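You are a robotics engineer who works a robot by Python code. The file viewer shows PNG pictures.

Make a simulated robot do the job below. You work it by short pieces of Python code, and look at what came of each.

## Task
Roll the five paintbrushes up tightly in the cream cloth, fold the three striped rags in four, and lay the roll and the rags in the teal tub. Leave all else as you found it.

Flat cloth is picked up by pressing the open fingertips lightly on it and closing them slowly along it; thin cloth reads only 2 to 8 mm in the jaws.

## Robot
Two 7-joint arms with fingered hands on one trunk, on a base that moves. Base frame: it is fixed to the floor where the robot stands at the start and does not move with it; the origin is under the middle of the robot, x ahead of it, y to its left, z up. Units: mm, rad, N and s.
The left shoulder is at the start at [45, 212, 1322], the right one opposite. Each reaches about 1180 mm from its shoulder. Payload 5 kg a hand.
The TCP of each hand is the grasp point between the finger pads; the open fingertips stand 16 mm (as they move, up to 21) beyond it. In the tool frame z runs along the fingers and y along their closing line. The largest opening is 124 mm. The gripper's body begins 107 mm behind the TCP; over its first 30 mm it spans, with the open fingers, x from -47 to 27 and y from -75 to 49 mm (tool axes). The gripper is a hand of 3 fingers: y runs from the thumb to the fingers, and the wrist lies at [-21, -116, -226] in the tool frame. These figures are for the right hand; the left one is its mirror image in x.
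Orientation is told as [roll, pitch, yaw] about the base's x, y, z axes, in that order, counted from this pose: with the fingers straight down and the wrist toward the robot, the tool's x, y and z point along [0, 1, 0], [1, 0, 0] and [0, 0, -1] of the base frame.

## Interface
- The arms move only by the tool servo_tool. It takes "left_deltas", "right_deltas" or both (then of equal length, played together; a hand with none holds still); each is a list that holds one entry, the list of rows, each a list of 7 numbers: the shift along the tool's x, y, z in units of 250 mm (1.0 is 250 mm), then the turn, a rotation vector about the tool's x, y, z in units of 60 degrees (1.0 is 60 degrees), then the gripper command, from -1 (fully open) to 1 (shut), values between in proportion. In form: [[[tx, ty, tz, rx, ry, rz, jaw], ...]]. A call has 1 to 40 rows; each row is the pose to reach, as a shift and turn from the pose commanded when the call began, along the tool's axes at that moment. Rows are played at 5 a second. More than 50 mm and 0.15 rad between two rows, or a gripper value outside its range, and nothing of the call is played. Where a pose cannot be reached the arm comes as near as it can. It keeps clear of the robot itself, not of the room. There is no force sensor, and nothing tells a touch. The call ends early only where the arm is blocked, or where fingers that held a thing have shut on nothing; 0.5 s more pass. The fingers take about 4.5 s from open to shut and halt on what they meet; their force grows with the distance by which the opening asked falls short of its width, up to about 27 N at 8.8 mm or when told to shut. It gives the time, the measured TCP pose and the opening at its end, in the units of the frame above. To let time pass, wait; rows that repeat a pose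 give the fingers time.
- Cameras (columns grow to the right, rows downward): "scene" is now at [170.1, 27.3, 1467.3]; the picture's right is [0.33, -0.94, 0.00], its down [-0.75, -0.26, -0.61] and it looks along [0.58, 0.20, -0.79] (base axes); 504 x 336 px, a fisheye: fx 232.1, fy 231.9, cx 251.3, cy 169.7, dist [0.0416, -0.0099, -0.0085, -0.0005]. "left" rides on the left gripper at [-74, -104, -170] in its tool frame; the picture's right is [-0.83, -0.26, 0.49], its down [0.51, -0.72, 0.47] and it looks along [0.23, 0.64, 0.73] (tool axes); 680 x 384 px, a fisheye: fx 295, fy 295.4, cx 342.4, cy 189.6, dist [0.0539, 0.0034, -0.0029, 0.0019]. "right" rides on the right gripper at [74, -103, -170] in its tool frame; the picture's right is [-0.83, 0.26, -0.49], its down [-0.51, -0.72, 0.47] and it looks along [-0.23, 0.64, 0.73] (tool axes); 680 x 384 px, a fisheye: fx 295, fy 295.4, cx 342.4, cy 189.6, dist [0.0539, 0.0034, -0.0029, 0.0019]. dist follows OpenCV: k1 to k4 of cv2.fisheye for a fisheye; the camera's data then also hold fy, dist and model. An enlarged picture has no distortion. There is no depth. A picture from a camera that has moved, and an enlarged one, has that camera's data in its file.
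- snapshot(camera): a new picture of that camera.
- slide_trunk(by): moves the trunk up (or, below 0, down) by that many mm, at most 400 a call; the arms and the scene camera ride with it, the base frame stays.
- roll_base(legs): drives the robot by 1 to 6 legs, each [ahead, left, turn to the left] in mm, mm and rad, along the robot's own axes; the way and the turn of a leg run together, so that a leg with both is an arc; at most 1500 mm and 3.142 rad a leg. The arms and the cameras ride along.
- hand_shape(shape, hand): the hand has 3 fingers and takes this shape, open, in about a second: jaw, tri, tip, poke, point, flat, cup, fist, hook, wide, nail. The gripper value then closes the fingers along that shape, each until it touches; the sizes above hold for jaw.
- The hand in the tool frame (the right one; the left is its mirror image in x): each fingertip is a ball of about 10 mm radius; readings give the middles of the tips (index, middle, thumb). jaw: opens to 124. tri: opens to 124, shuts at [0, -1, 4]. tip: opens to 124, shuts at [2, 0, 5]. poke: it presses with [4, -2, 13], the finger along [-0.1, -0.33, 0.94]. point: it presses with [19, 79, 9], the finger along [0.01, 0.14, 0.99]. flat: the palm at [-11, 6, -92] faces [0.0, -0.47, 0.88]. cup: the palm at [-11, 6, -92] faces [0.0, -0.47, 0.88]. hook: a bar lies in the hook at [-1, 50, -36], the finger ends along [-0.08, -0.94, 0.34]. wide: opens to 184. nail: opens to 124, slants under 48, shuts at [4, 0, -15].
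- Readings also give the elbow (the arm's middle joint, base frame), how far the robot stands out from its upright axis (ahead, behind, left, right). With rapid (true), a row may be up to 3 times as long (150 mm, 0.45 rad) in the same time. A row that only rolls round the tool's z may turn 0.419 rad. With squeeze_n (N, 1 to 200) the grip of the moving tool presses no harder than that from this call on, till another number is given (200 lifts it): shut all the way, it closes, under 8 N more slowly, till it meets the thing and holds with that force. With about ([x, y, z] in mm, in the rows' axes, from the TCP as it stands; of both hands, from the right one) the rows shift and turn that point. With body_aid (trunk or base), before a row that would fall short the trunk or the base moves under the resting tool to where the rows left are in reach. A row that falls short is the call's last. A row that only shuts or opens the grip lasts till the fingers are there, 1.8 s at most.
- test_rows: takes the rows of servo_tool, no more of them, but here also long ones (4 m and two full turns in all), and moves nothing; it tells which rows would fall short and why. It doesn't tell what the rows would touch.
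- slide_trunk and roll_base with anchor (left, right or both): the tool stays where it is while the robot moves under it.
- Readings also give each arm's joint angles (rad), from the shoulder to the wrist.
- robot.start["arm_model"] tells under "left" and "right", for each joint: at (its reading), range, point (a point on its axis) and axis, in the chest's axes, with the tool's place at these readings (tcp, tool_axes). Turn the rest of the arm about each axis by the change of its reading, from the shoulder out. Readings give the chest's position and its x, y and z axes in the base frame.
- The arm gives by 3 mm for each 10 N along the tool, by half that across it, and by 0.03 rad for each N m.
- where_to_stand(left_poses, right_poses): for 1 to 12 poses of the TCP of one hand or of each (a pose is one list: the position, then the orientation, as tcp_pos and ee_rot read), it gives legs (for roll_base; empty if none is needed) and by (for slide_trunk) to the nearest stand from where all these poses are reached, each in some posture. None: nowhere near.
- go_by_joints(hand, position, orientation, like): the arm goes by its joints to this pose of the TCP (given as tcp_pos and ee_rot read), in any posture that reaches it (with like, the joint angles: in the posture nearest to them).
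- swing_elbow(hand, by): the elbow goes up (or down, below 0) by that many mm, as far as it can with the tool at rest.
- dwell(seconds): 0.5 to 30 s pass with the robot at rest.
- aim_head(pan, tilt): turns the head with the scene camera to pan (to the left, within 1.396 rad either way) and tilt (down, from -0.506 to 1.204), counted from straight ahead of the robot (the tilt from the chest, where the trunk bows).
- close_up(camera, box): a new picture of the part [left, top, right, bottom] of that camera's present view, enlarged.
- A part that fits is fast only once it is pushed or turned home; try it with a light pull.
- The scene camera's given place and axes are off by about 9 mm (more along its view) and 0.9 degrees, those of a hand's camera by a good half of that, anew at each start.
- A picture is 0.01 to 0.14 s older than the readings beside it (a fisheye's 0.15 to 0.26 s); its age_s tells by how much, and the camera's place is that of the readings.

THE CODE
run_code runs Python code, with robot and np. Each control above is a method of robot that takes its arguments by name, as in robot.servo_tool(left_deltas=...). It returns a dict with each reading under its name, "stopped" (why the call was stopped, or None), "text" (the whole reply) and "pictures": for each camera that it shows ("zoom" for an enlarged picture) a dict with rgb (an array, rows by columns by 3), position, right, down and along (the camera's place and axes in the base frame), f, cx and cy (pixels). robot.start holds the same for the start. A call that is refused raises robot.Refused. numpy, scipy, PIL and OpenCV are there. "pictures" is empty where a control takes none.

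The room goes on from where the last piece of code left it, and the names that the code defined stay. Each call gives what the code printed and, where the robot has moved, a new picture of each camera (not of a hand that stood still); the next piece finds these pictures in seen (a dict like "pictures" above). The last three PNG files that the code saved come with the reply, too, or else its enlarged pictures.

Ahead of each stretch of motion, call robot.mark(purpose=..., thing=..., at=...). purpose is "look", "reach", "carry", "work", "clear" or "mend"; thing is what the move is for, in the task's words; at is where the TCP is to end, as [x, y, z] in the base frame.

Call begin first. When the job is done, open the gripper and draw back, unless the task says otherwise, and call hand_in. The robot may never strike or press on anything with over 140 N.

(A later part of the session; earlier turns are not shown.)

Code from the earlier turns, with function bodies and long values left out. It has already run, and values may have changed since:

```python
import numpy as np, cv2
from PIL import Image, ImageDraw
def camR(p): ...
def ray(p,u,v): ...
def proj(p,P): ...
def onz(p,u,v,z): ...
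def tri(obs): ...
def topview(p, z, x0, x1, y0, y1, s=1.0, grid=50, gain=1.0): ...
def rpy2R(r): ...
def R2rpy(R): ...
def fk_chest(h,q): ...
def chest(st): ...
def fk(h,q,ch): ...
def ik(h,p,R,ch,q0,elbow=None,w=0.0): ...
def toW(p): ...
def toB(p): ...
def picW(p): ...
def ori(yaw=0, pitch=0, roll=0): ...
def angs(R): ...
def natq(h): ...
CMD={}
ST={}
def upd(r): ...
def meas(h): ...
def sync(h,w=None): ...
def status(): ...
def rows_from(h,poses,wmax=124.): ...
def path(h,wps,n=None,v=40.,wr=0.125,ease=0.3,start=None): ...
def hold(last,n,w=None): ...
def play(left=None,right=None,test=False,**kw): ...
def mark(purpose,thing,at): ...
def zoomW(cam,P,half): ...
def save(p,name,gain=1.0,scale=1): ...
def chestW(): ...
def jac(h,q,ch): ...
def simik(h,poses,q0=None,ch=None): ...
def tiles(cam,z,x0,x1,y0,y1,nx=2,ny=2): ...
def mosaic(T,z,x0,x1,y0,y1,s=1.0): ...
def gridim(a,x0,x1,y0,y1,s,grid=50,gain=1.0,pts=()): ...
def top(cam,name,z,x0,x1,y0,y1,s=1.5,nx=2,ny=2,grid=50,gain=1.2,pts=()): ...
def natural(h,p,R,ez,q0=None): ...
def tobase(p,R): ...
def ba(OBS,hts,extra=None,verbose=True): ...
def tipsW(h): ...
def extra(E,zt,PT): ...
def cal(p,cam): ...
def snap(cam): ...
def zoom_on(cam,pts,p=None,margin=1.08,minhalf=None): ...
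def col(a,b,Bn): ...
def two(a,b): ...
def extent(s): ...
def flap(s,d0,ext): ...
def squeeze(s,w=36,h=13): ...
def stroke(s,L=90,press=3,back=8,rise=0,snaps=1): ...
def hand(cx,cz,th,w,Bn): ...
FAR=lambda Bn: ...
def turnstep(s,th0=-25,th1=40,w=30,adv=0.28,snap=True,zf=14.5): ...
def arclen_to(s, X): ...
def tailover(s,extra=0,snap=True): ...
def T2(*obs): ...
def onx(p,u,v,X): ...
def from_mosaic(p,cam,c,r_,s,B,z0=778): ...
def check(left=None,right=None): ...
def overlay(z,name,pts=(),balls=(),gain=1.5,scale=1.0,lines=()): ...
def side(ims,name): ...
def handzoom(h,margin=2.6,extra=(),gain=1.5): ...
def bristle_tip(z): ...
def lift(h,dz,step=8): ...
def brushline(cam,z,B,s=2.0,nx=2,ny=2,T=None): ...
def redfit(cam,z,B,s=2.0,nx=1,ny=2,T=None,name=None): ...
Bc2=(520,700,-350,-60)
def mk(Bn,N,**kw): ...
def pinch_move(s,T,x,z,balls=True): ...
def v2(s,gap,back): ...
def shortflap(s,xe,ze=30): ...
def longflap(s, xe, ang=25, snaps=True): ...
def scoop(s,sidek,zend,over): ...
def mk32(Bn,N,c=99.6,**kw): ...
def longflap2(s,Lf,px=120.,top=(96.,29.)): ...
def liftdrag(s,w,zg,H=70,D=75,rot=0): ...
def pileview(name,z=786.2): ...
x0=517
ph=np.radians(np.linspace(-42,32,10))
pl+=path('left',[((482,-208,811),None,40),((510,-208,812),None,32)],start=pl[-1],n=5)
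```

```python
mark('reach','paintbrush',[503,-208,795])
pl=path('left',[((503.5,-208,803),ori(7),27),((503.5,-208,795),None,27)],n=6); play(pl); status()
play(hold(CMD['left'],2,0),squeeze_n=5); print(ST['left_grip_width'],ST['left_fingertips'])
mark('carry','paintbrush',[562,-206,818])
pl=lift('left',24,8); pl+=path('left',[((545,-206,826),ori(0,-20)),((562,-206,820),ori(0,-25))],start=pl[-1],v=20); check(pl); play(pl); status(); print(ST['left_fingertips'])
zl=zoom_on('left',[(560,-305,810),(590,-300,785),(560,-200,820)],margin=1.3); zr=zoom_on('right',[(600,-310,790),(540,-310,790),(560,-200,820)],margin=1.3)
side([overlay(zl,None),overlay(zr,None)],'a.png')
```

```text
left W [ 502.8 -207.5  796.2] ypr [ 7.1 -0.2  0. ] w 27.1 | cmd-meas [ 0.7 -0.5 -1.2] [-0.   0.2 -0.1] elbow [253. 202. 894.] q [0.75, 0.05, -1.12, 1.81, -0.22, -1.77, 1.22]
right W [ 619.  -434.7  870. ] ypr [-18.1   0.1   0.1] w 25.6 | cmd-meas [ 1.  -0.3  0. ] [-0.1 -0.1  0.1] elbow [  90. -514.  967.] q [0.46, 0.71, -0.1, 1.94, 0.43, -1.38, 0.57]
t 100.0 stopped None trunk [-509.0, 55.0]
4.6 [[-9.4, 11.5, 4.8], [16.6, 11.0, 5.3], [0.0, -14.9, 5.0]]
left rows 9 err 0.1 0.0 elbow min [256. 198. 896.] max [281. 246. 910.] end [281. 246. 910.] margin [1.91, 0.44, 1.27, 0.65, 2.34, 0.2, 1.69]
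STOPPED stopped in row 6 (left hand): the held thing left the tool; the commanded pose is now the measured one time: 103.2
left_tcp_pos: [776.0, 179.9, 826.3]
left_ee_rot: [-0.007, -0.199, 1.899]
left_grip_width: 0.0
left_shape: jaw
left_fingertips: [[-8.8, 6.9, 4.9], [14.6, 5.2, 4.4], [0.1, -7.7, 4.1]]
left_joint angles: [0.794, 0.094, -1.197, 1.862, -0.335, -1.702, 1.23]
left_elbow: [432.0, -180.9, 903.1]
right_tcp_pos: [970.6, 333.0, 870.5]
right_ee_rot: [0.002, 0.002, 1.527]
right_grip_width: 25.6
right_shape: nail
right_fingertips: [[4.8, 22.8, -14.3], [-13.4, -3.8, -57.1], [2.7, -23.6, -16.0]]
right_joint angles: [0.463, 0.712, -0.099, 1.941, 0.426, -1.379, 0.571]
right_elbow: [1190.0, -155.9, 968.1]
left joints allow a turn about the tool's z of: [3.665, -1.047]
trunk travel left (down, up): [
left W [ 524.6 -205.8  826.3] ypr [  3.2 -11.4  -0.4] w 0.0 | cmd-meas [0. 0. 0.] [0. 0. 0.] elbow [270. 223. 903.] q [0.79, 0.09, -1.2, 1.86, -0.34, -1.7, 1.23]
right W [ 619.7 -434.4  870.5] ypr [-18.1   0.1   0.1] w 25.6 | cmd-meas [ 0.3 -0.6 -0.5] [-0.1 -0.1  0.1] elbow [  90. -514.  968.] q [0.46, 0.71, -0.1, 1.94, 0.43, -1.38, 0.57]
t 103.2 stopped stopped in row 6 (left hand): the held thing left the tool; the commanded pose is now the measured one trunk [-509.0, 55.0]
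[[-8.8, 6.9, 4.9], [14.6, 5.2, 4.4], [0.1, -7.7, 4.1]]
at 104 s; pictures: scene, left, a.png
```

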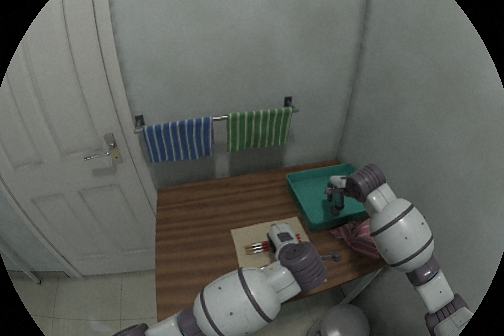

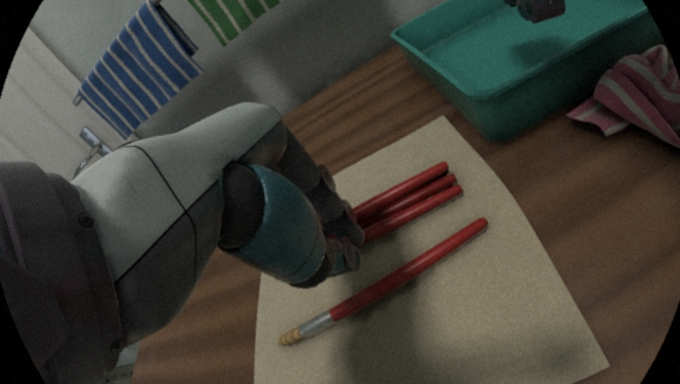

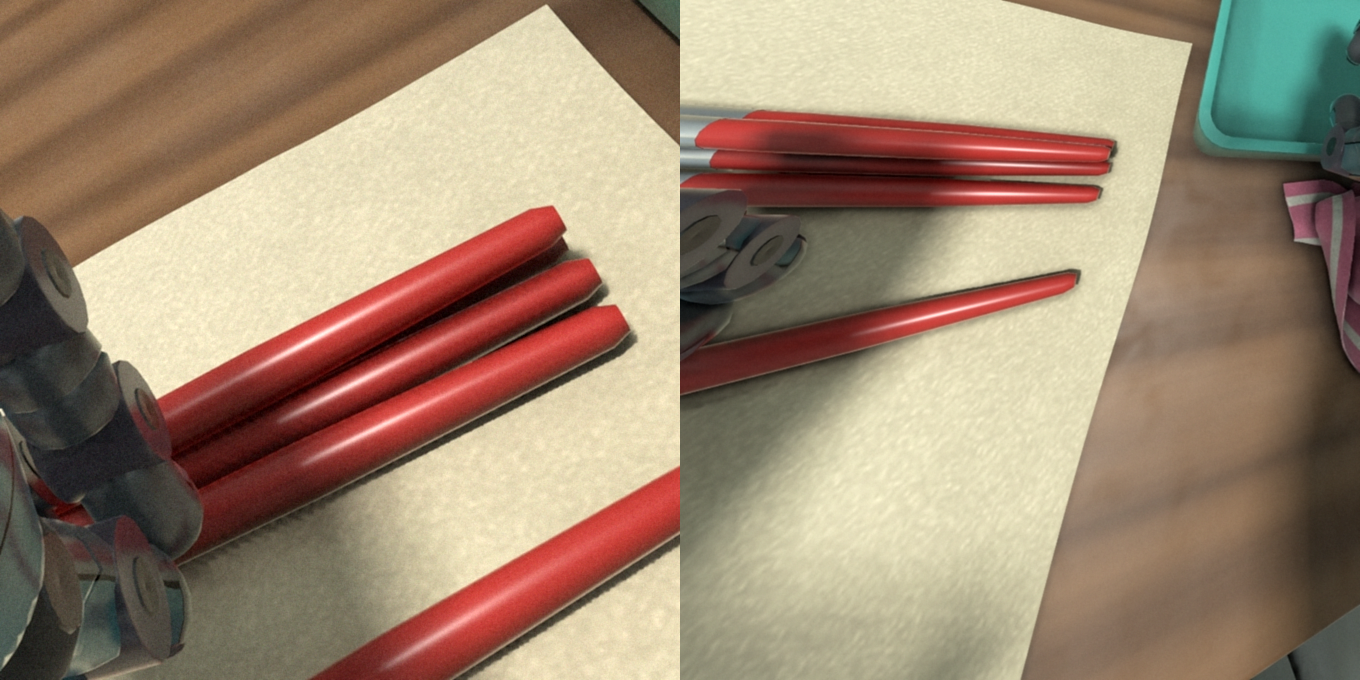

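```python
f=redfit('left',787,(480,540,-320,-150)); print(f)
a,b,yw=max(f,key=lambda k:np.linalg.norm(k[1]-k[0])); u=(b-a)/np.linalg.norm(b-a); c=a+u*101; print(c,yw)
mark('mend','paintbrush',[c[0],c[1],778])
upd(robot.hand_shape(shape='nail',hand='left')); CMD['left'][2]=124
pl=path('left',[((c[0]+4,c[1],822),ori(yw),60),((c[0],c[1],800),ori(yw),25),((c[0],c[1],778.5),None,24)],n=14); play(pl); status(); print(ST['left_fingertips'])
side([handzoom('left')],'a.png')
```

```text
[(array([ 517.1, -307.9]), array([ 496.1, -168.6]), 8.6)]
[ 502.  -208.1] 8.6
left W [ 501.8 -208.5  778.8] ypr [ 8.5 -0.2  0. ] w 25.9 | cmd-meas [ 0.2  0.4 -0.3] [-0.   0.2  0.1] elbow [243. 200. 891.] q [0.73, 0.04, -1.12, 1.78, -0.24, -1.75, 1.25]
right W [ 619.4 -434.8  870.4] ypr [-18.1   0.1   0.1] w 25.6 | cmd-meas [ 0.6 -0.2 -0.4] [-0.1 -0.1  0.1] elbow [  90. -514.  968.] q [0.46, 0.71, -0.1, 1.94, 0.43, -1.38, 0.57]
t 109.9 stopped None trunk [-509.0, 55.0]
[[-5.4, 21.0, -15.1], [12.3, -4.1, -58.6], [-2.6, -23.8, -16.0]]
at 110 s; pictures: scene, left, a.png
```

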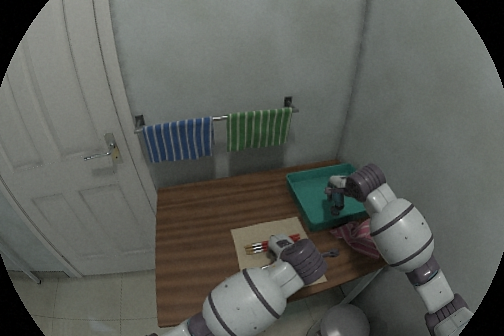

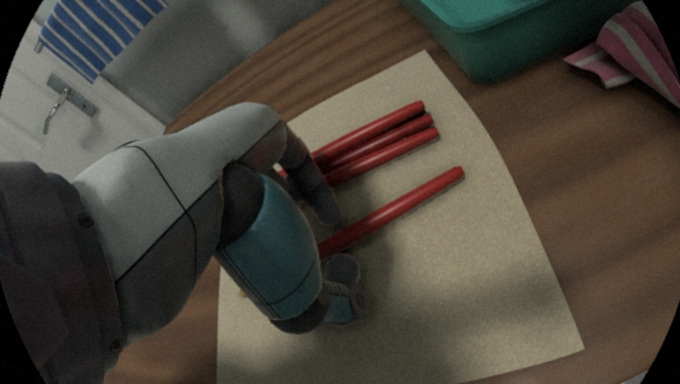

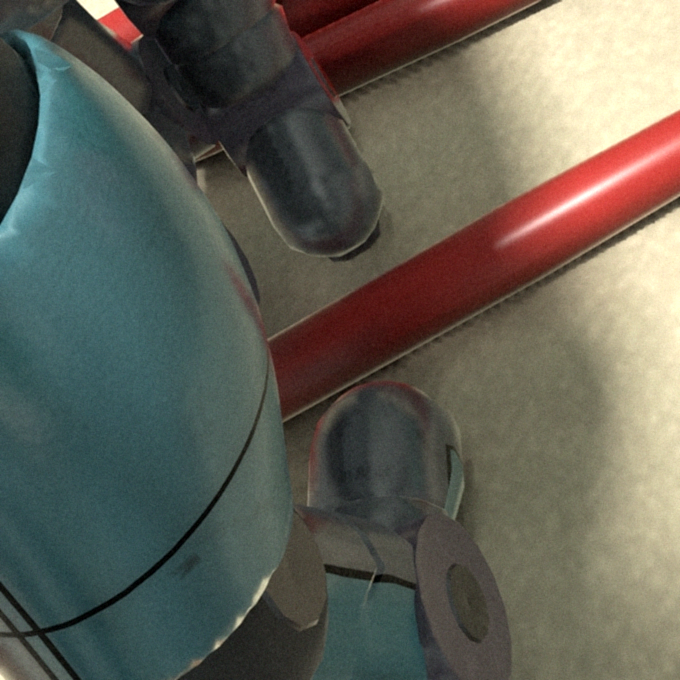

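```python
play(hold(CMD['left'],2,0),squeeze_n=5); print(ST['left_grip_width'],ST['left_fingertips'])
mark('carry','paintbrush',[569,-206,803])
pl=lift('left',24,8); pl+=path('left',[((548,-206,813),ori(3,-18)),((569,-205,806),ori(2.5,-22))],start=pl[-1],v=20); check(pl); play(pl); status(); print(ST['left_fingertips'])
zl=zoom_on('left',[(560,-305,810),(590,-300,785),(560,-200,820)],margin=1.3); zr=zoom_on('right',[(600,-310,790),(540,-310,790),(560,-200,820)],margin=1.3)
side([overlay(zl,None),overlay(zr,None)],'a.png')
```

```text
4.6 [[-6.2, 10.4, -14.0], [13.0, -3.4, -65.4], [-3.1, -16.4, -16.2]]
left rows 9 err 0.2 0.0 elbow min [246. 196. 892.] max [277. 235. 908.] end [277. 235. 908.] margin [1.89, 0.44, 1.31, 0.69, 2.37, 0.21, 1.69]
left W [ 568.8 -205.5  805.9] ypr [  2.6 -21.9   0.1] w 4.6 | cmd-meas [0.2 0.5 0.1] [-0.1 -0.1 -0.1] elbow [279. 234. 908.] q [0.82, 0.12, -1.26, 1.76, -0.48, -1.57, 1.32]
right W [ 619.3 -434.9  870.4] ypr [-18.1   0.1   0.1] w 25.6 | cmd-meas [ 0.7 -0.1 -0.4] [-0.1 -0.1  0.1] elbow [  90. -514.  967.] q [0.46, 0.71, -0.1, 1.94, 0.43, -1.38, 0.57]
t 114.2 stopped None trunk [-509.0, 55.0]
[[-6.2, 10.4, -14.0], [12.5, -2.9, -69.5], [-3.1, -16.4, -16.2]]
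at 114 s; pictures: scene, left, a.png
```

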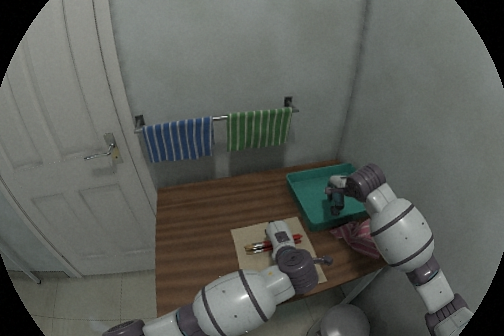

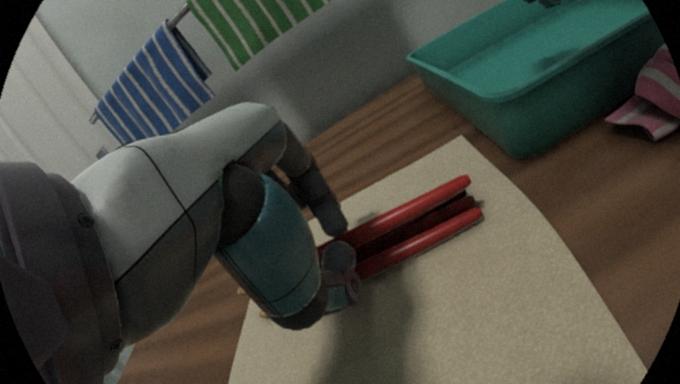

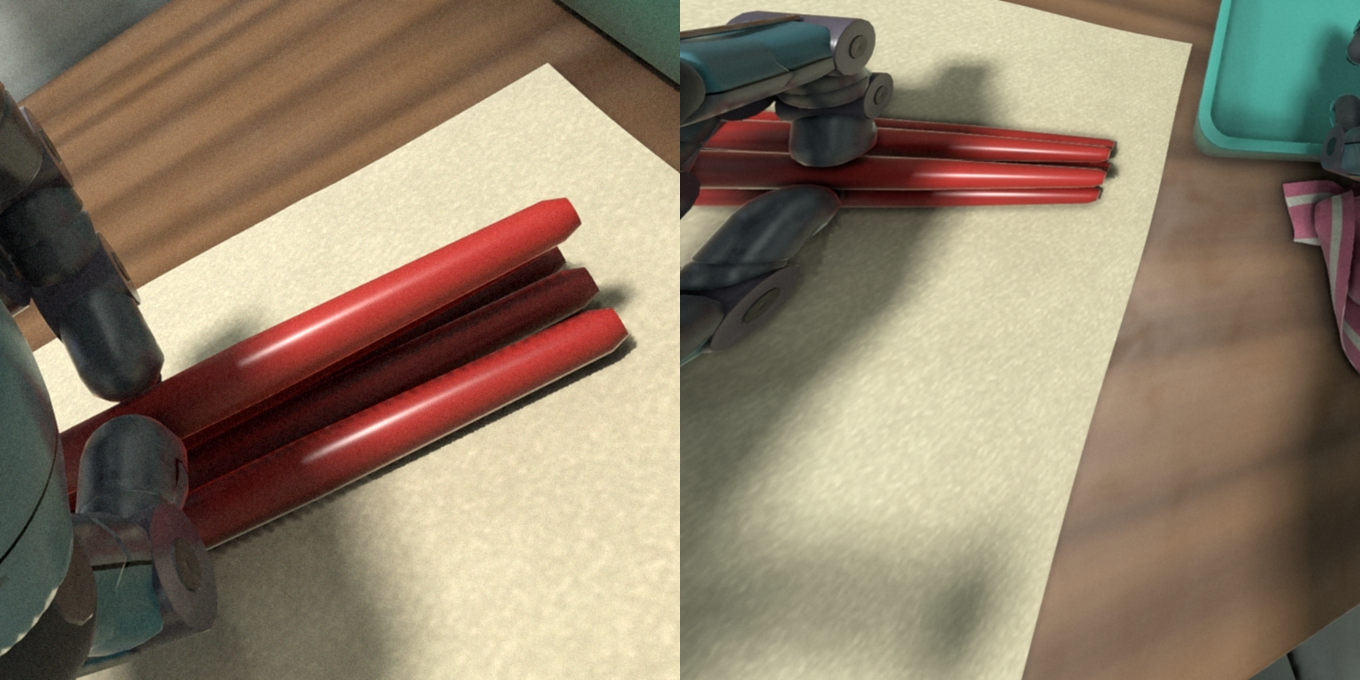

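```python
for n,a,b in (('held',(575,211),(426,177)),('b2',(621,321),(420,192)),('mid',(592,280),(430,169)),('FR',(549,64),(511,43))): print(n,tri([(zl,*a),(zr,*b)]))
print(onz(zl,621,321,787),onz(zl,592,280,787)); print(onz(zl,180,428,812),onz(zl,575,211,812), onz(zl,230,505,787))
p,R=meas('left'); print(p+R@np.array([-4.6,-3,-9]))
```

```text
held (array([ 569.3, -309.3,  803.6]), array([1.4, 1.4]))
b2 (array([ 563.3, -306.8,  778.4]), array([1.3, 1.3]))
mid (array([ 576.4, -307.6,  779.7]), array([1.8, 1.8]))
FR (array([ 679.8, -335.8,  772.2]), array([0.4, 0.4]))
[ 554.8 -304.4  787. ] [ 568.7 -304.8  787. ]
[ 555.5 -220.5  812. ] [ 558.9 -306.3  812. ] [ 555.8 -217.3  787. ]
[ 562.9 -210.4  813.1]
at 114 s; pictures: none, as the robot has not moved
```

```python
pl=path('left',[((571.5,-203,798.5),ori(2.0,-22))],n=4); play(pl); status()
zl=zoom_on('left',[(560,-305,810),(590,-300,785),(560,-200,820)],margin=1.3); zr=zoom_on('right',[(600,-310,790),(540,-310,790),(560,-200,820)],margin=1.3)
side([overlay(zl,None),overlay(zr,None)],'a.png')
```

```text
left W [ 570.6 -203.7  798. ] ypr [  2.1 -21.9   0.1] w 4.6 | cmd-meas [0.9 0.7 0.5] [-0.1 -0.1 -0.2] elbow [278. 238. 908.] q [0.82, 0.13, -1.26, 1.75, -0.48, -1.55, 1.32]
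right W [ 619.4 -434.9  870.3] ypr [-18.1   0.1   0.1] w 25.6 | cmd-meas [ 0.6 -0.1 -0.3] [-0.1 -0.1  0.1] elbow [  90. -514.  967.] q [0.46, 0.71, -0.1, 1.94, 0.43, -1.38, 0.57]
t 115.4 stopped None trunk [-509.0, 55.0]
at 115 s; pictures: scene, left, a.png
```

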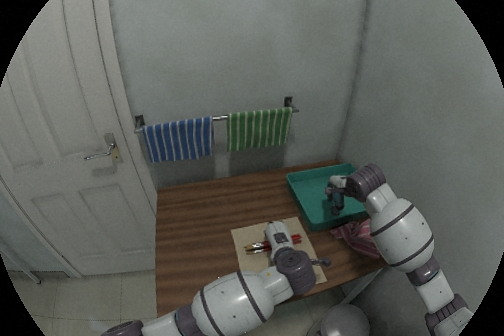

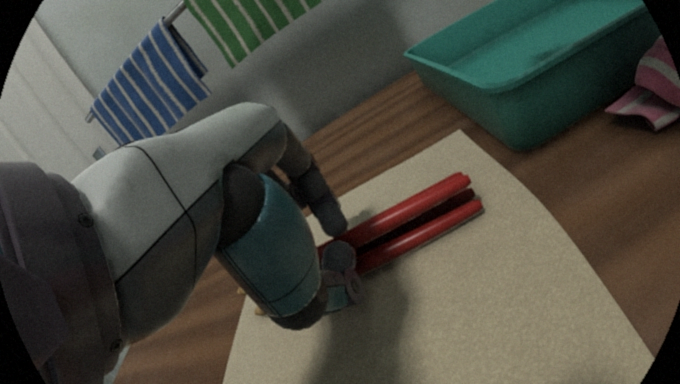

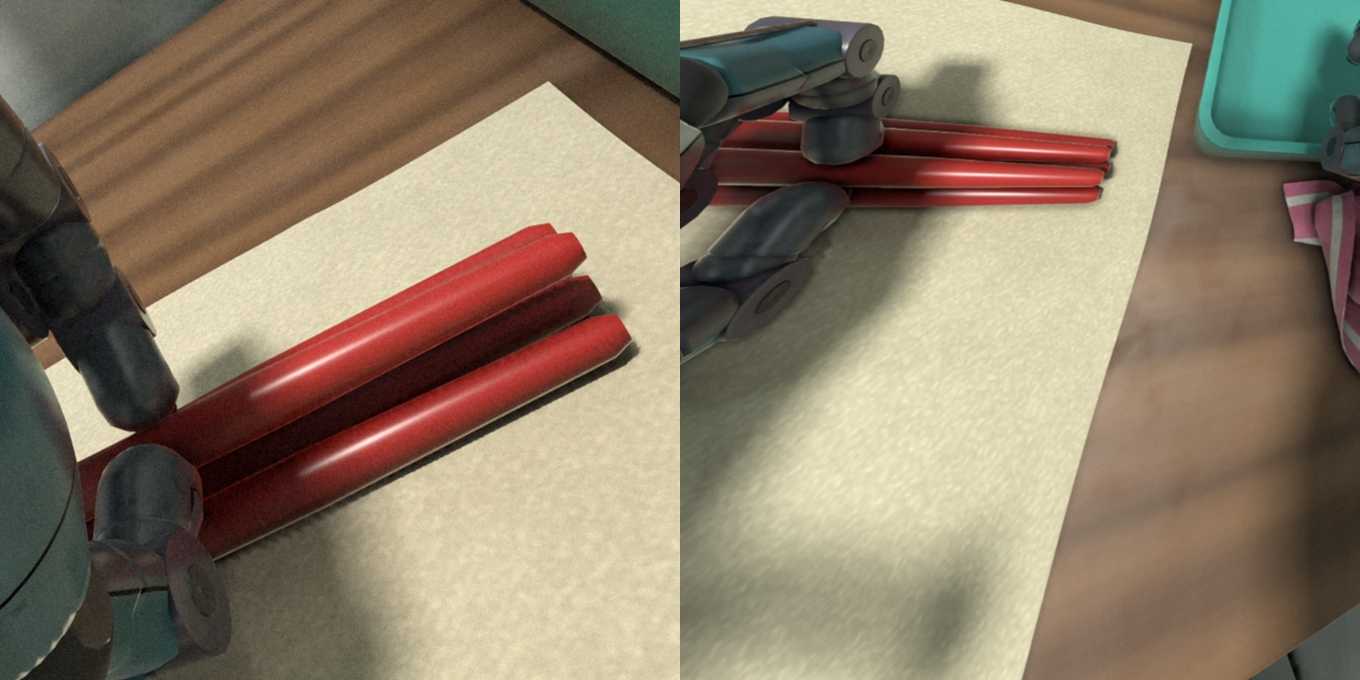

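```python
R=CMD['left'][1]
pl=path('left',[((572.3,-203,796),None)],n=2); p=pl[-1][0]
pl+=[[p+R[:,1]*d,R,w] for d,w in ((0.8,9),(1.8,12),(2.8,15),(3.2,17),(3.2,17))]; play(pl); status()
mark('reach','cream cloth',[668,-96,835])
a=lift('left',22,11); pl=a+path('left',[((630,-140,840),ori(0,-8),40),((668,-96,838),ori(0),50)],start=a[-1]); play(pl)
side([gridim(mosaic(tiles('right',790,*Bc2,1,2),790,*Bc2,2.2),*Bc2,2.2,gain=1.3,grid=20),overlay(zoom_on('left',[(600,-100,790),(540,-100,790),(570,-260,790)],margin=1.2),None)],'a.png')
```

```text
left W [ 574.2 -203.9  797.4] ypr [  2.1 -21.9   0.1] w 17.2 | cmd-meas [ 1.   1.  -0.2] [-0.1 -0.1 -0.2] elbow [279. 238. 908.] q [0.82, 0.13, -1.26, 1.75, -0.48, -1.54, 1.32]
right W [ 619.4 -434.8  870.4] ypr [-18.1   0.1   0.1] w 25.6 | cmd-meas [ 0.6 -0.2 -0.4] [-0.1 -0.1  0.1] elbow [  90. -514.  967.] q [0.46, 0.71, -0.1, 1.94, 0.43, -1.38, 0.57]
t 117.7 stopped None trunk [-509.0, 55.0]
at 120 s; pictures: scene, left, a.png
```

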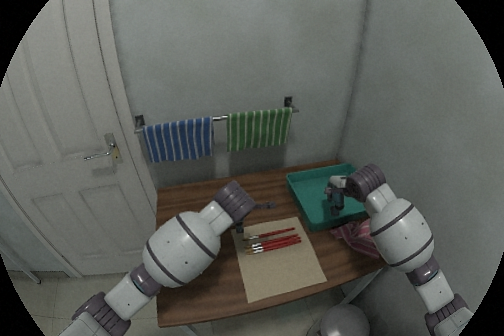

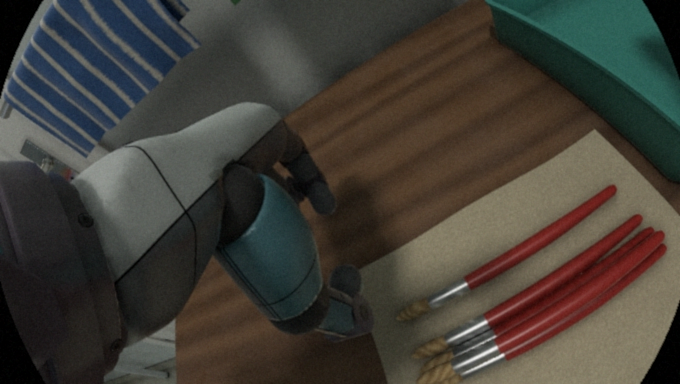

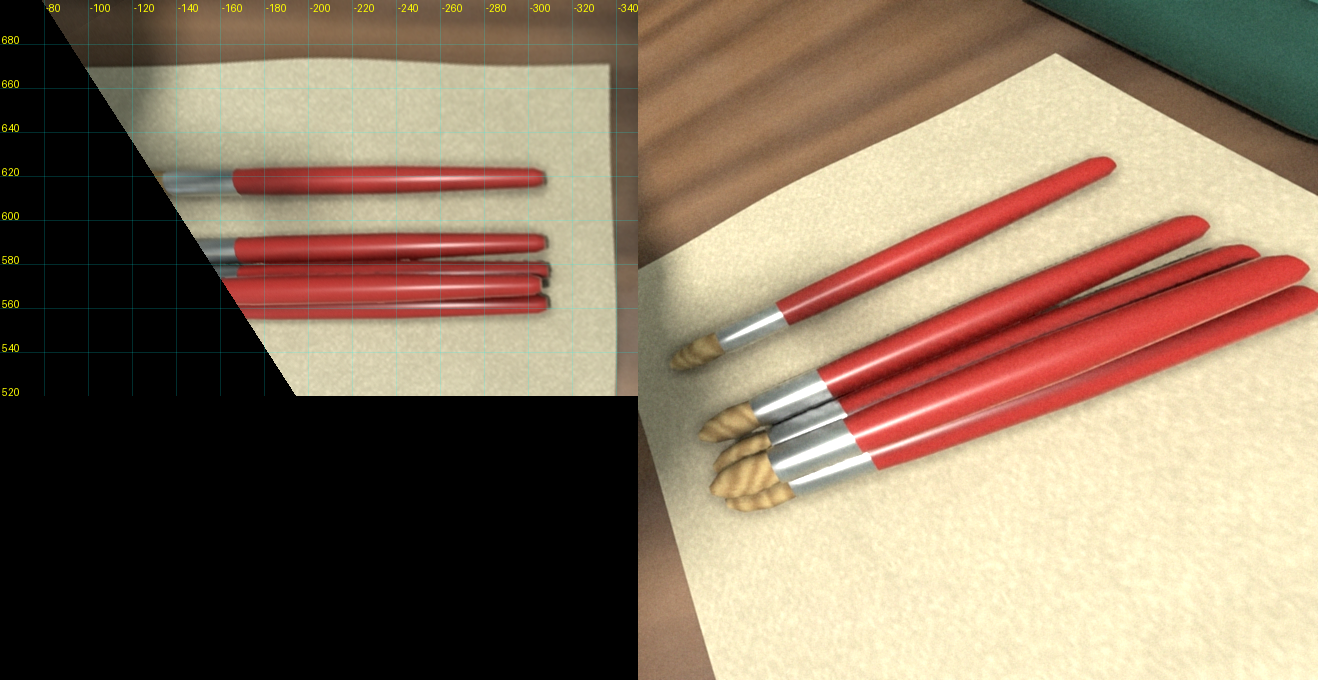

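```python
pT=np.array([570.6,-203.7,798.]); RT=ori(2.1,-21.9,0.1)
def ontool(z,u,v,x,off=np.zeros(3)):
    o=RT.T@(z['position']+off-pT); d=RT.T@ray(z,u,v); return o+d*(x-o[0])/d[0]
off=np.array([-6,0,0.])
print('thumb hub',ontool(zl,203,580,-15),ontool(zr,87,297,-15,off))
print('index DIP',ontool(zl,148,318,-16),ontool(zr,207,95,-16,off)); print('index PIP',ontool(zl,70,200,-17),ontool(zr,188,48,-17,off))
def mkn(Bn,N,**kw):
    s=Sim(Bn,N,np.array([60,90,102.6,115.8,109.2]),by=np.array([0,0,0,0,10.6]),**kw); return s
Bn=12; kb=np.array([.3,2]*6); mbb=np.array([.35,.35,.8,.8]*3); zend=np.repeat([13,19,25.],4); ims=[]
for N in (14,17):
    s=mkn(Bn,N,kb=kb,mu_c=0.8,mu_b=0.6,mu_f=1.0); s.mubb=mbb; s.run(0.1)
    s.run(0.1,pin=col(12,14,Bn)); s.run(0.1,pin=col(25,35,Bn)); s.run(0.15,pin=col(60,52,Bn)); s.run(0.2,pin=col(100,48,Bn)); s.run(0.25,pin=col(122,36,Bn)); s.run(0.15,pin=col(124,28,Bn)); s.run(0.3); s.snap()
    hi=extent(s)[1]; s.setf(two(col(hi-85,12,Bn),col(hi+10,14,Bn)))
    s.run(0.3,fing=two(col(hi-60,12,Bn),col(hi+10,14,Bn))); s.snap(); s.run(0.5,fing=two(col(hi-46,zend,Bn),col(hi+10,14,Bn))); s.snap()
    s.run(0.3,fing=two(col(hi-38,zend+6,Bn),col(hi+10,14,Bn))); s.snap()
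    s.run(0.3,fing=two(col(hi-55,zend+30,Bn),col(hi+25,30,Bn))); s.setf(FAR(Bn)); s.run(0.3); s.snap()
    s.draw('sim.png',[f'z{a:.0f} {b} {c}' for a,b,c in zip(zend,kb,mbb)],w=100,hh=55,sc=1.3); ims.append(Image.open('sim.png').copy())
side(ims,'sim.png')
```

```text
thumb hub [-15.  -43.3 -29.4] [-15.  -43.8 -29.8]
index DIP [-16.   24.3 -15.7] [-16.   28.  -17.1]
index PIP [-17.   42.9 -42.2] [-17.   48.5 -39.6]
at 120 s; pictures: sim.png
```

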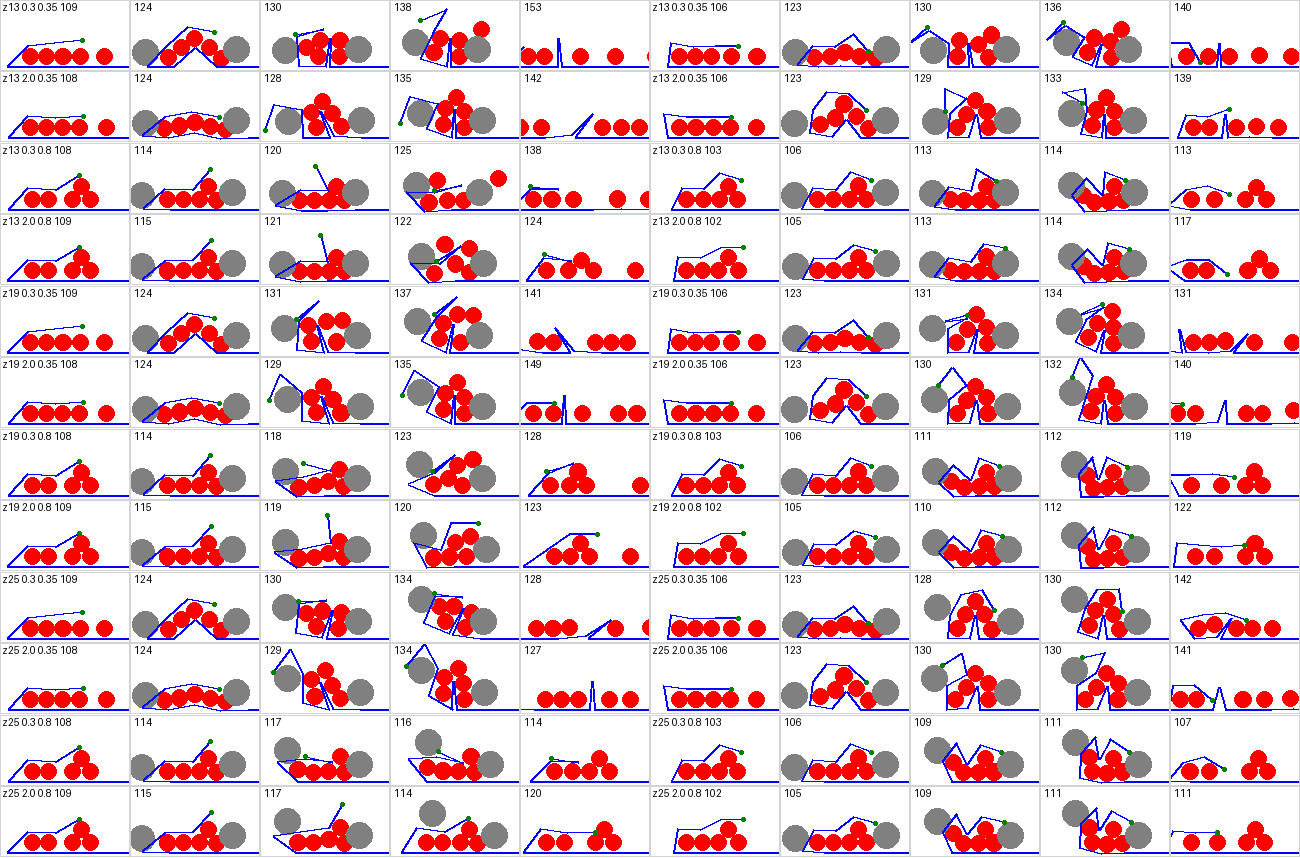

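```python
print(redfit('left',787,(560,650,-320,-150)))
pl=path('left',[((630,-190,825),ori(0,8),24),((627,-205,800),None,24),((640,-205,780),ori(0,3),24),((640,-205,810),None),((580,-205,815),ori(0,28)),((576,-205,800),None)])
check(pl); play(pl[-3:],test=True) if False else None
print(robot.test_rows(left_deltas=[rows_from('left',pl[:40])])['text'])
```

```text
[(array([ 617.5, -301.8]), array([ 616.8, -162.7]), 0.3), (array([ 576.1, -308.3]), array([ 576.1, -162.3]), 0.0)]
left rows 12 err 0.2 0.0 elbow min [334. 170. 947.] max [344. 283. 956.] end [335. 172. 951.] margin [2.0, 0.38, 1.53, 0.78, 2.5, 0.2, 1.93]
every row is in reach
left fingertips at the last pose, as now bent (base frame): [[755.0, 266.0, 795.0], [743.0, 248.0, 852.0], [772.0, 206.0, 830.0]]
at 120 s; pictures: scene, 306_zoom.png, 307_zoom.png
```

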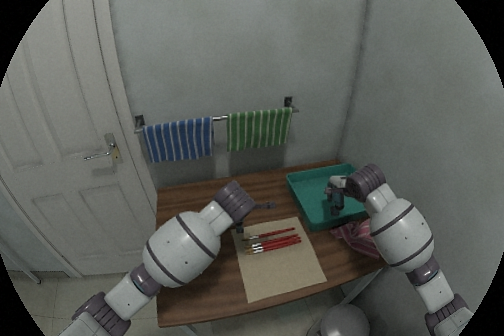

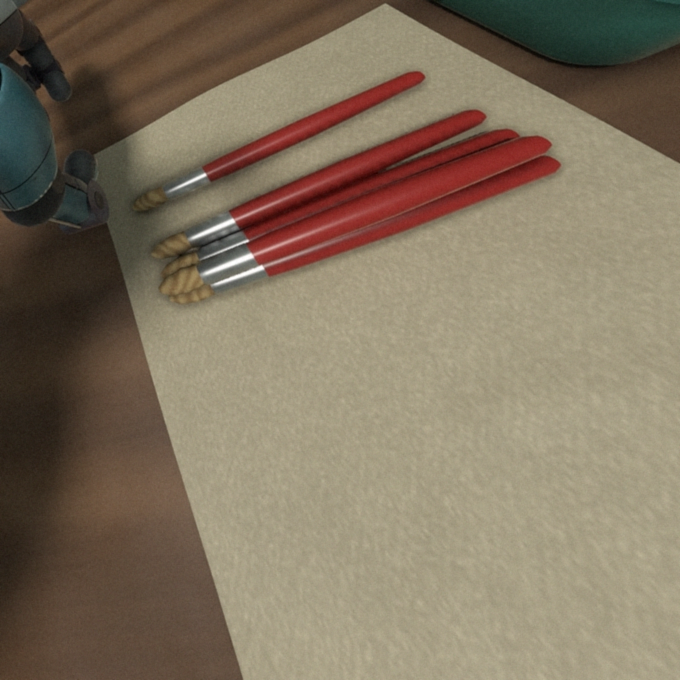

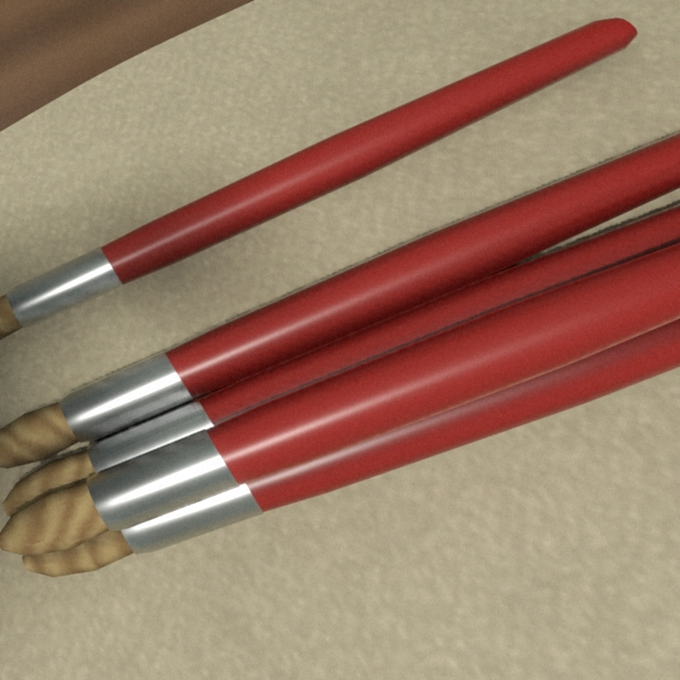

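```python
mark('mend','paintbrush',[626,-202,806])
pl=path('left',[((635,-180,830),ori(0,3),26),((624,-202,806),ori(0,5),26)],v=25); play(pl); status(); print(ST['left_fingertips'],tipsW('left'))
Bq=(540,690,-345,-85); gridim(mosaic(tiles('left',787,*Bq,1,2),787,*Bq,3),*Bq,3,gain=1.3,grid=20,pts=tipsW('left')).save('a.png')
```

```text
left W [ 623.9 -202.6  805.9] ypr [ 0.1  5.  -0.1] w 26.7 | cmd-meas [0.1 0.6 0.1] [ 0.1  0.  -0.1] elbow [332. 205. 945.] q [0.94, 0.06, -1.02, 1.59, 0.07, -1.6, 1.07]
right W [ 619.4 -434.7  870.6] ypr [-18.1   0.1   0.1] w 25.6 | cmd-meas [ 0.6 -0.3 -0.6] [-0.1 -0.1  0.1] elbow [  90. -514.  968.] q [0.46, 0.71, -0.1, 1.94, 0.43, -1.38, 0.57]
t 121.6 stopped None trunk [-509.0, 55.0]
[[-4.7, 22.0, -15.2], [12.6, -3.8, -58.0], [-2.7, -23.4, -16.5]] [[ 647.2 -207.2  819.1]
 [ 625.1 -189.9  864. ]
 [ 602.  -205.3  824.4]]
at 122 s; pictures: scene, left, a.png
```

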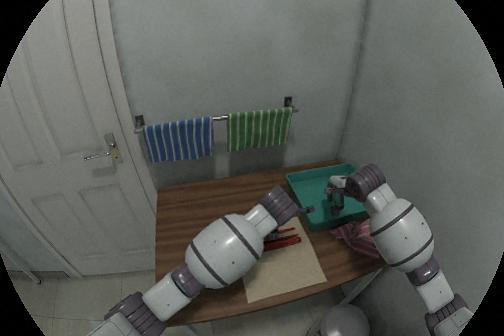

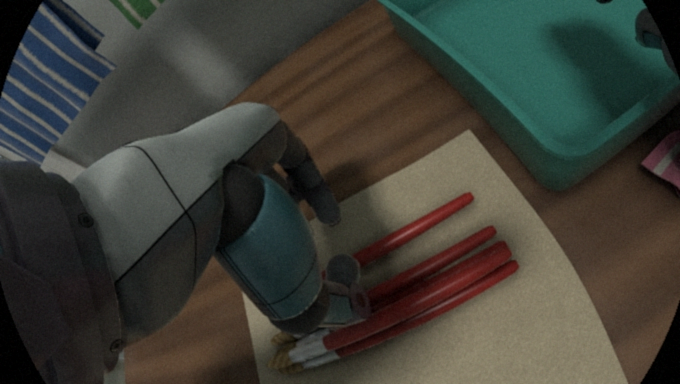

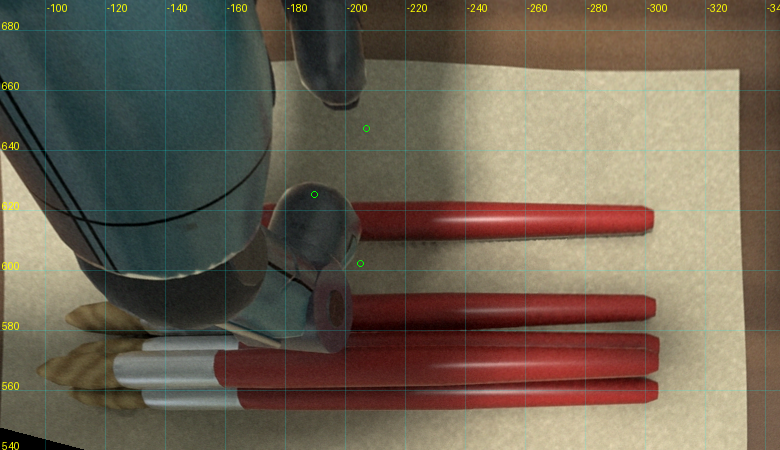

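```python
pl=path('left',[((622,-202,790),None,24),((622.5,-202,779.5),ori(0,4.5),24)],n=7); play(pl); status()
play(hold(CMD['left'],2,0),squeeze_n=5); print(ST['left_grip_width'],ST['left_fingertips'])
mark('carry','paintbrush',[577,-203,808])
pl=lift('left',24,8); pl+=path('left',[((600,-202,814),ori(1,18)),((577,-202,808),ori(1.5,28))],start=pl[-1],v=20); check(pl); play(pl); status(); print(ST['left_fingertips'])
zl=zoom_on('left',[(560,-305,810),(590,-300,785),(560,-200,820)],margin=1.3); zr=zoom_on('right',[(600,-310,790),(540,-310,790),(560,-200,820)],margin=1.3)
side([overlay(zl,None),overlay(zr,None)],'a.png')
```

```text
left W [ 622.7 -202.2  780.3] ypr [0.1 4.4 0.2] w 24.8 | cmd-meas [-0.2  0.2 -0.8] [-0.2  0.1 -0.1] elbow [323. 206. 938.] q [0.92, 0.06, -1.04, 1.56, 0.04, -1.55, 1.08]
right W [ 619.4 -434.8  870.5] ypr [-18.1   0.1   0.1] w 25.6 | cmd-meas [ 0.6 -0.2 -0.5] [-0.1 -0.1  0.1] elbow [  90. -514.  968.] q [0.46, 0.71, -0.1, 1.94, 0.43, -1.38, 0.57]
t 123.5 stopped None trunk [-509.0, 55.0]
4.0 [[-5.5, 10.7, -13.6], [12.8, -4.8, -64.2], [-1.4, -15.9, -16.0]]
left rows 8 err 0.1 0.0 elbow min [325. 170. 940.] max [336. 206. 950.] end [334. 170. 950.] margin [2.02, 0.38, 1.53, 0.92, 2.52, 0.19, 1.93]
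left W [ 576.6 -203.2  808.1] ypr [ 1.7 28.  -0. ] w 4.0 | cmd-meas [ 0.4  1.2 -0.1] [ 0.  -0.  -0.2] elbow [355. 188. 965.] q [1.0, 0.02, -0.96, 1.49, 0.44, -1.78, 1.06]
right W [ 619.4 -435.1  870.4] ypr [-18.1   0.1   0.1] w 25.6 | cmd-meas [ 0.6  0.1 -0.4] [-0.1 -0.1  0.1] elbow [  90. -514.  967.] q [0.46, 0.71, -0.1, 1.94, 0.43, -1.38, 0.57]
t 127.5 stopped None trunk [-509.0, 55.0]
[[-5.5, 10.7, -13.6], [13.8, -4.5, -67.3], [-2.6, -16.5, -16.2]]
at 128 s; pictures: scene, left, a.png
```

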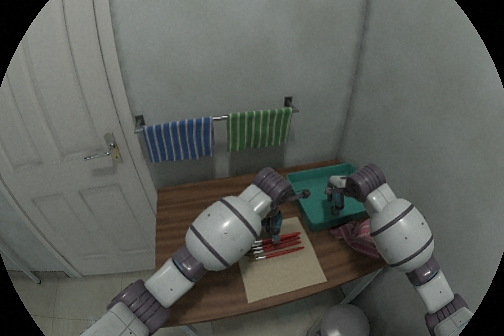

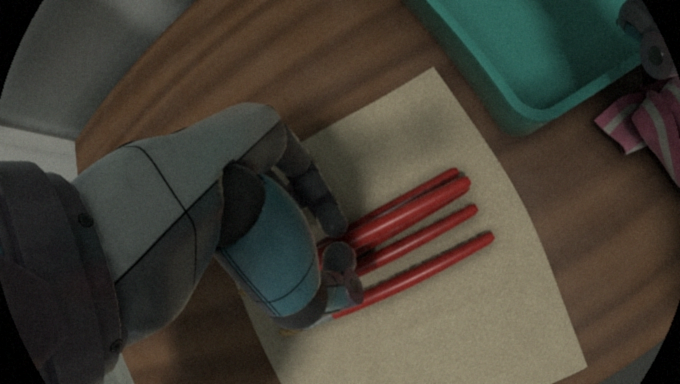

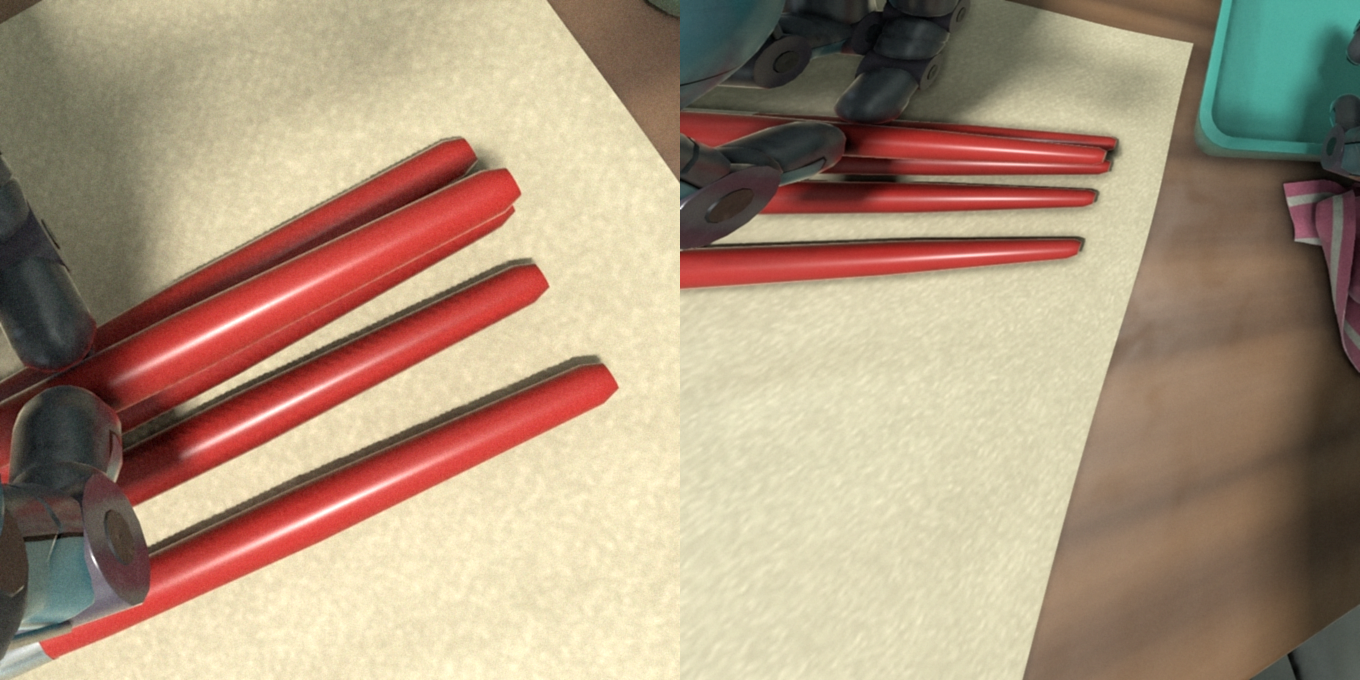

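```python
pl=path('left',[((581.5,-203,799),ori(1.5,0))],v=10); play(pl); status()
Bq=(510,640,-345,-85); T=tiles('left',787,*Bq,1,2)
side([gridim(mosaic(T,787,*Bq,2.6),*Bq,2.6,gain=1.3,grid=20),gridim(mosaic(T,808,*Bq,2.6),*Bq,2.6,gain=1.3,grid=20)],'a.png')
```

```text
left W [ 581.4 -203.4  799.8] ypr [ 1.7 -0.1  0.1] w 4.0 | cmd-meas [ 0.1  0.4 -0.8] [-0.1  0.1 -0.2] elbow [349. 237. 959.] q [1.0, 0.13, -1.23, 1.7, 0.06, -1.63, 1.29]
right W [ 619.4 -434.8  870.5] ypr [-18.1   0.1   0.1] w 25.6 | cmd-meas [ 0.6 -0.2 -0.5] [-0.1 -0.1  0.1] elbow [  90. -514.  968.] q [0.46, 0.71, -0.1, 1.94, 0.43, -1.38, 0.57]
t 129.2 stopped None trunk [-509.0, 55.0]
at 129 s; pictures: scene, left, a.png
```

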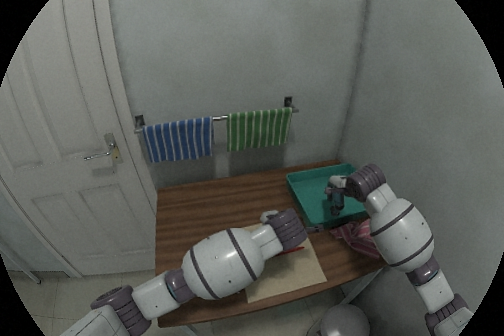

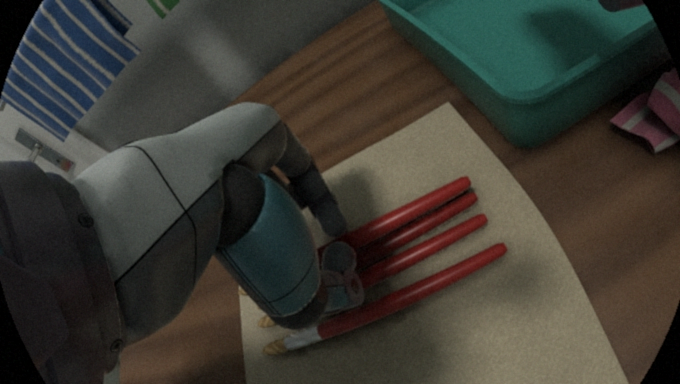

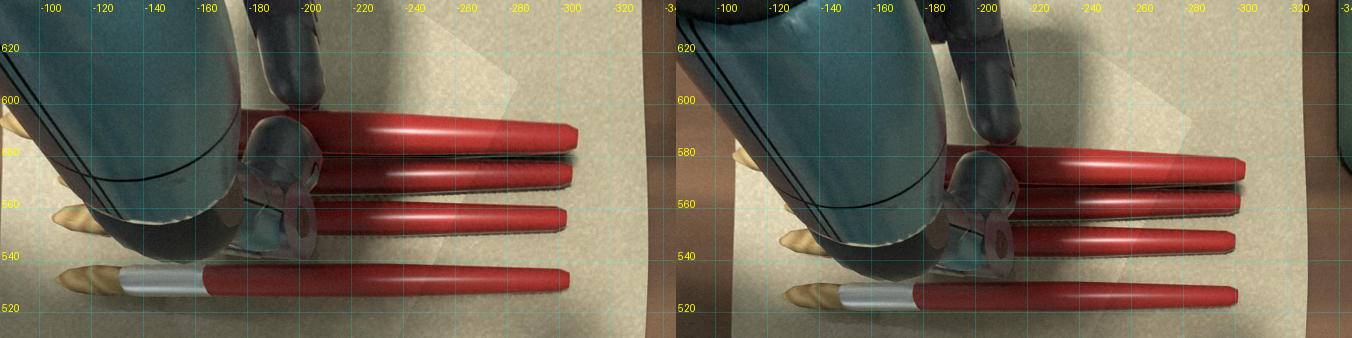

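```python
pl=path('left',[((582.7,-203.5,791.3),ori(3.8))],n=3); pl+=hold(pl[-1],2,19); play(pl)
mark('work','paintbrushes',[568,-201,798])
a=lift('left',22,11); pl=a+path('left',[((562,-201,838),ori(0),40)],start=a[-1]); play(pl)
upd(robot.hand_shape(shape='jaw',hand='left')); CMD['left'][2]=124
pl=path('left',[((558,-201,815),ori(0),80),((558,-201,798),None,78)],n=8); play(pl); status(); print(ST['left_fingertips'],tipsW('left'))
T=tiles('left',787,*Bq,1,2); gridim(mosaic(T,787,*Bq,2.6),*Bq,2.6,gain=1.3,grid=20,pts=tipsW('left')).save('a.png')
```

```text
left W [ 557.6 -201.9  798.3] ypr [ 0.2 -0.1  0. ] w 79.0 | cmd-meas [ 0.4  0.9 -0.3] [-0.   0.1 -0.2] elbow [339. 244. 951.] q [0.97, 0.14, -1.24, 1.75, 0.04, -1.65, 1.29]
right W [ 619.4 -434.8  870.4] ypr [-18.1   0.1   0.1] w 25.6 | cmd-meas [ 0.6 -0.2 -0.4] [-0.1 -0.1  0.1] elbow [  90. -514.  968.] q [0.46, 0.71, -0.1, 1.94, 0.43, -1.38, 0.57]
t 135.5 stopped None trunk [-509.0, 55.0]
[[-8.9, 47.5, 5.1], [16.0, 49.6, 4.7], [-0.1, -49.9, 4.4]] [[ 605.2 -210.7  793.3]
 [ 607.2 -185.8  793.7]
 [ 507.8 -202.2  793.8]]
at 136 s; pictures: scene, left, a.png
```

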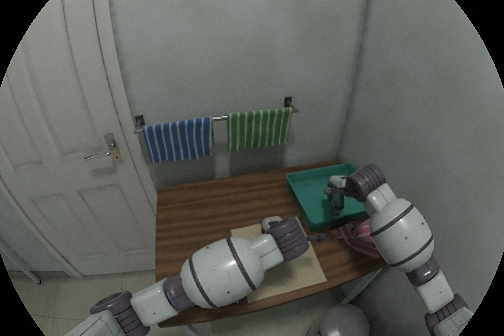

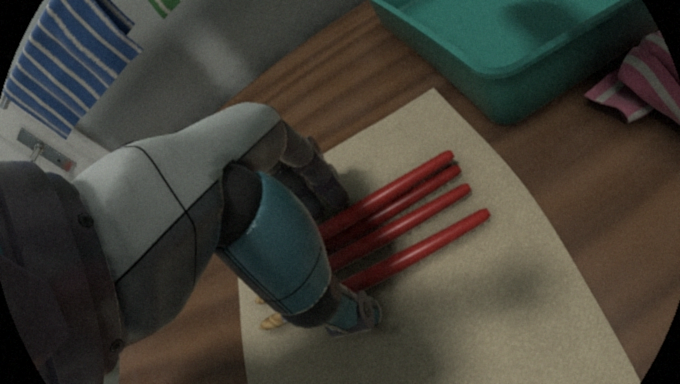

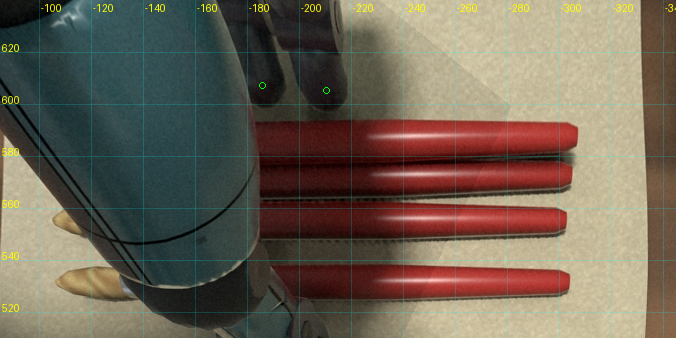

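```python
R=CMD['left'][1]
pl=[[np.array([558+9*f,-201,797.2]),R,78-29*f] for f in np.linspace(0,1,9)[1:]]; pl+=hold(pl[-1],1); play(pl); status(); print(tipsW('left'))
T=tiles('left',787,*Bq,1,2); gridim(mosaic(T,787,*Bq,2.6),*Bq,2.6,gain=1.3,grid=20,pts=tipsW('left')).save('a.png')
overlay(zoom_on('right',[(600,-310,790),(540,-310,790),(560,-200,820)],margin=1.3),'b.png')
```

```text
left W [ 567.1 -201.6  797.7] ypr [ 0.2 -0.1  0. ] w 48.4 | cmd-meas [-0.1  0.6 -0.5] [-0.   0.1 -0.2] elbow [344. 243. 955.] q [0.98, 0.15, -1.24, 1.73, 0.06, -1.63, 1.29]
right W [ 619.4 -434.8  870.4] ypr [-18.1   0.1   0.1] w 25.6 | cmd-meas [ 0.6 -0.2 -0.4] [-0.1 -0.1  0.1] elbow [  90. -514.  968.] q [0.46, 0.71, -0.1, 1.94, 0.43, -1.38, 0.57]
t 137.8 stopped None trunk [-509.0, 55.0]
[[ 602.2 -209.1  792.4]
 [ 601.7 -186.6  793.2]
 [ 532.1 -201.5  793.7]]
at 138 s; pictures: scene, left, a.png, b.png
```

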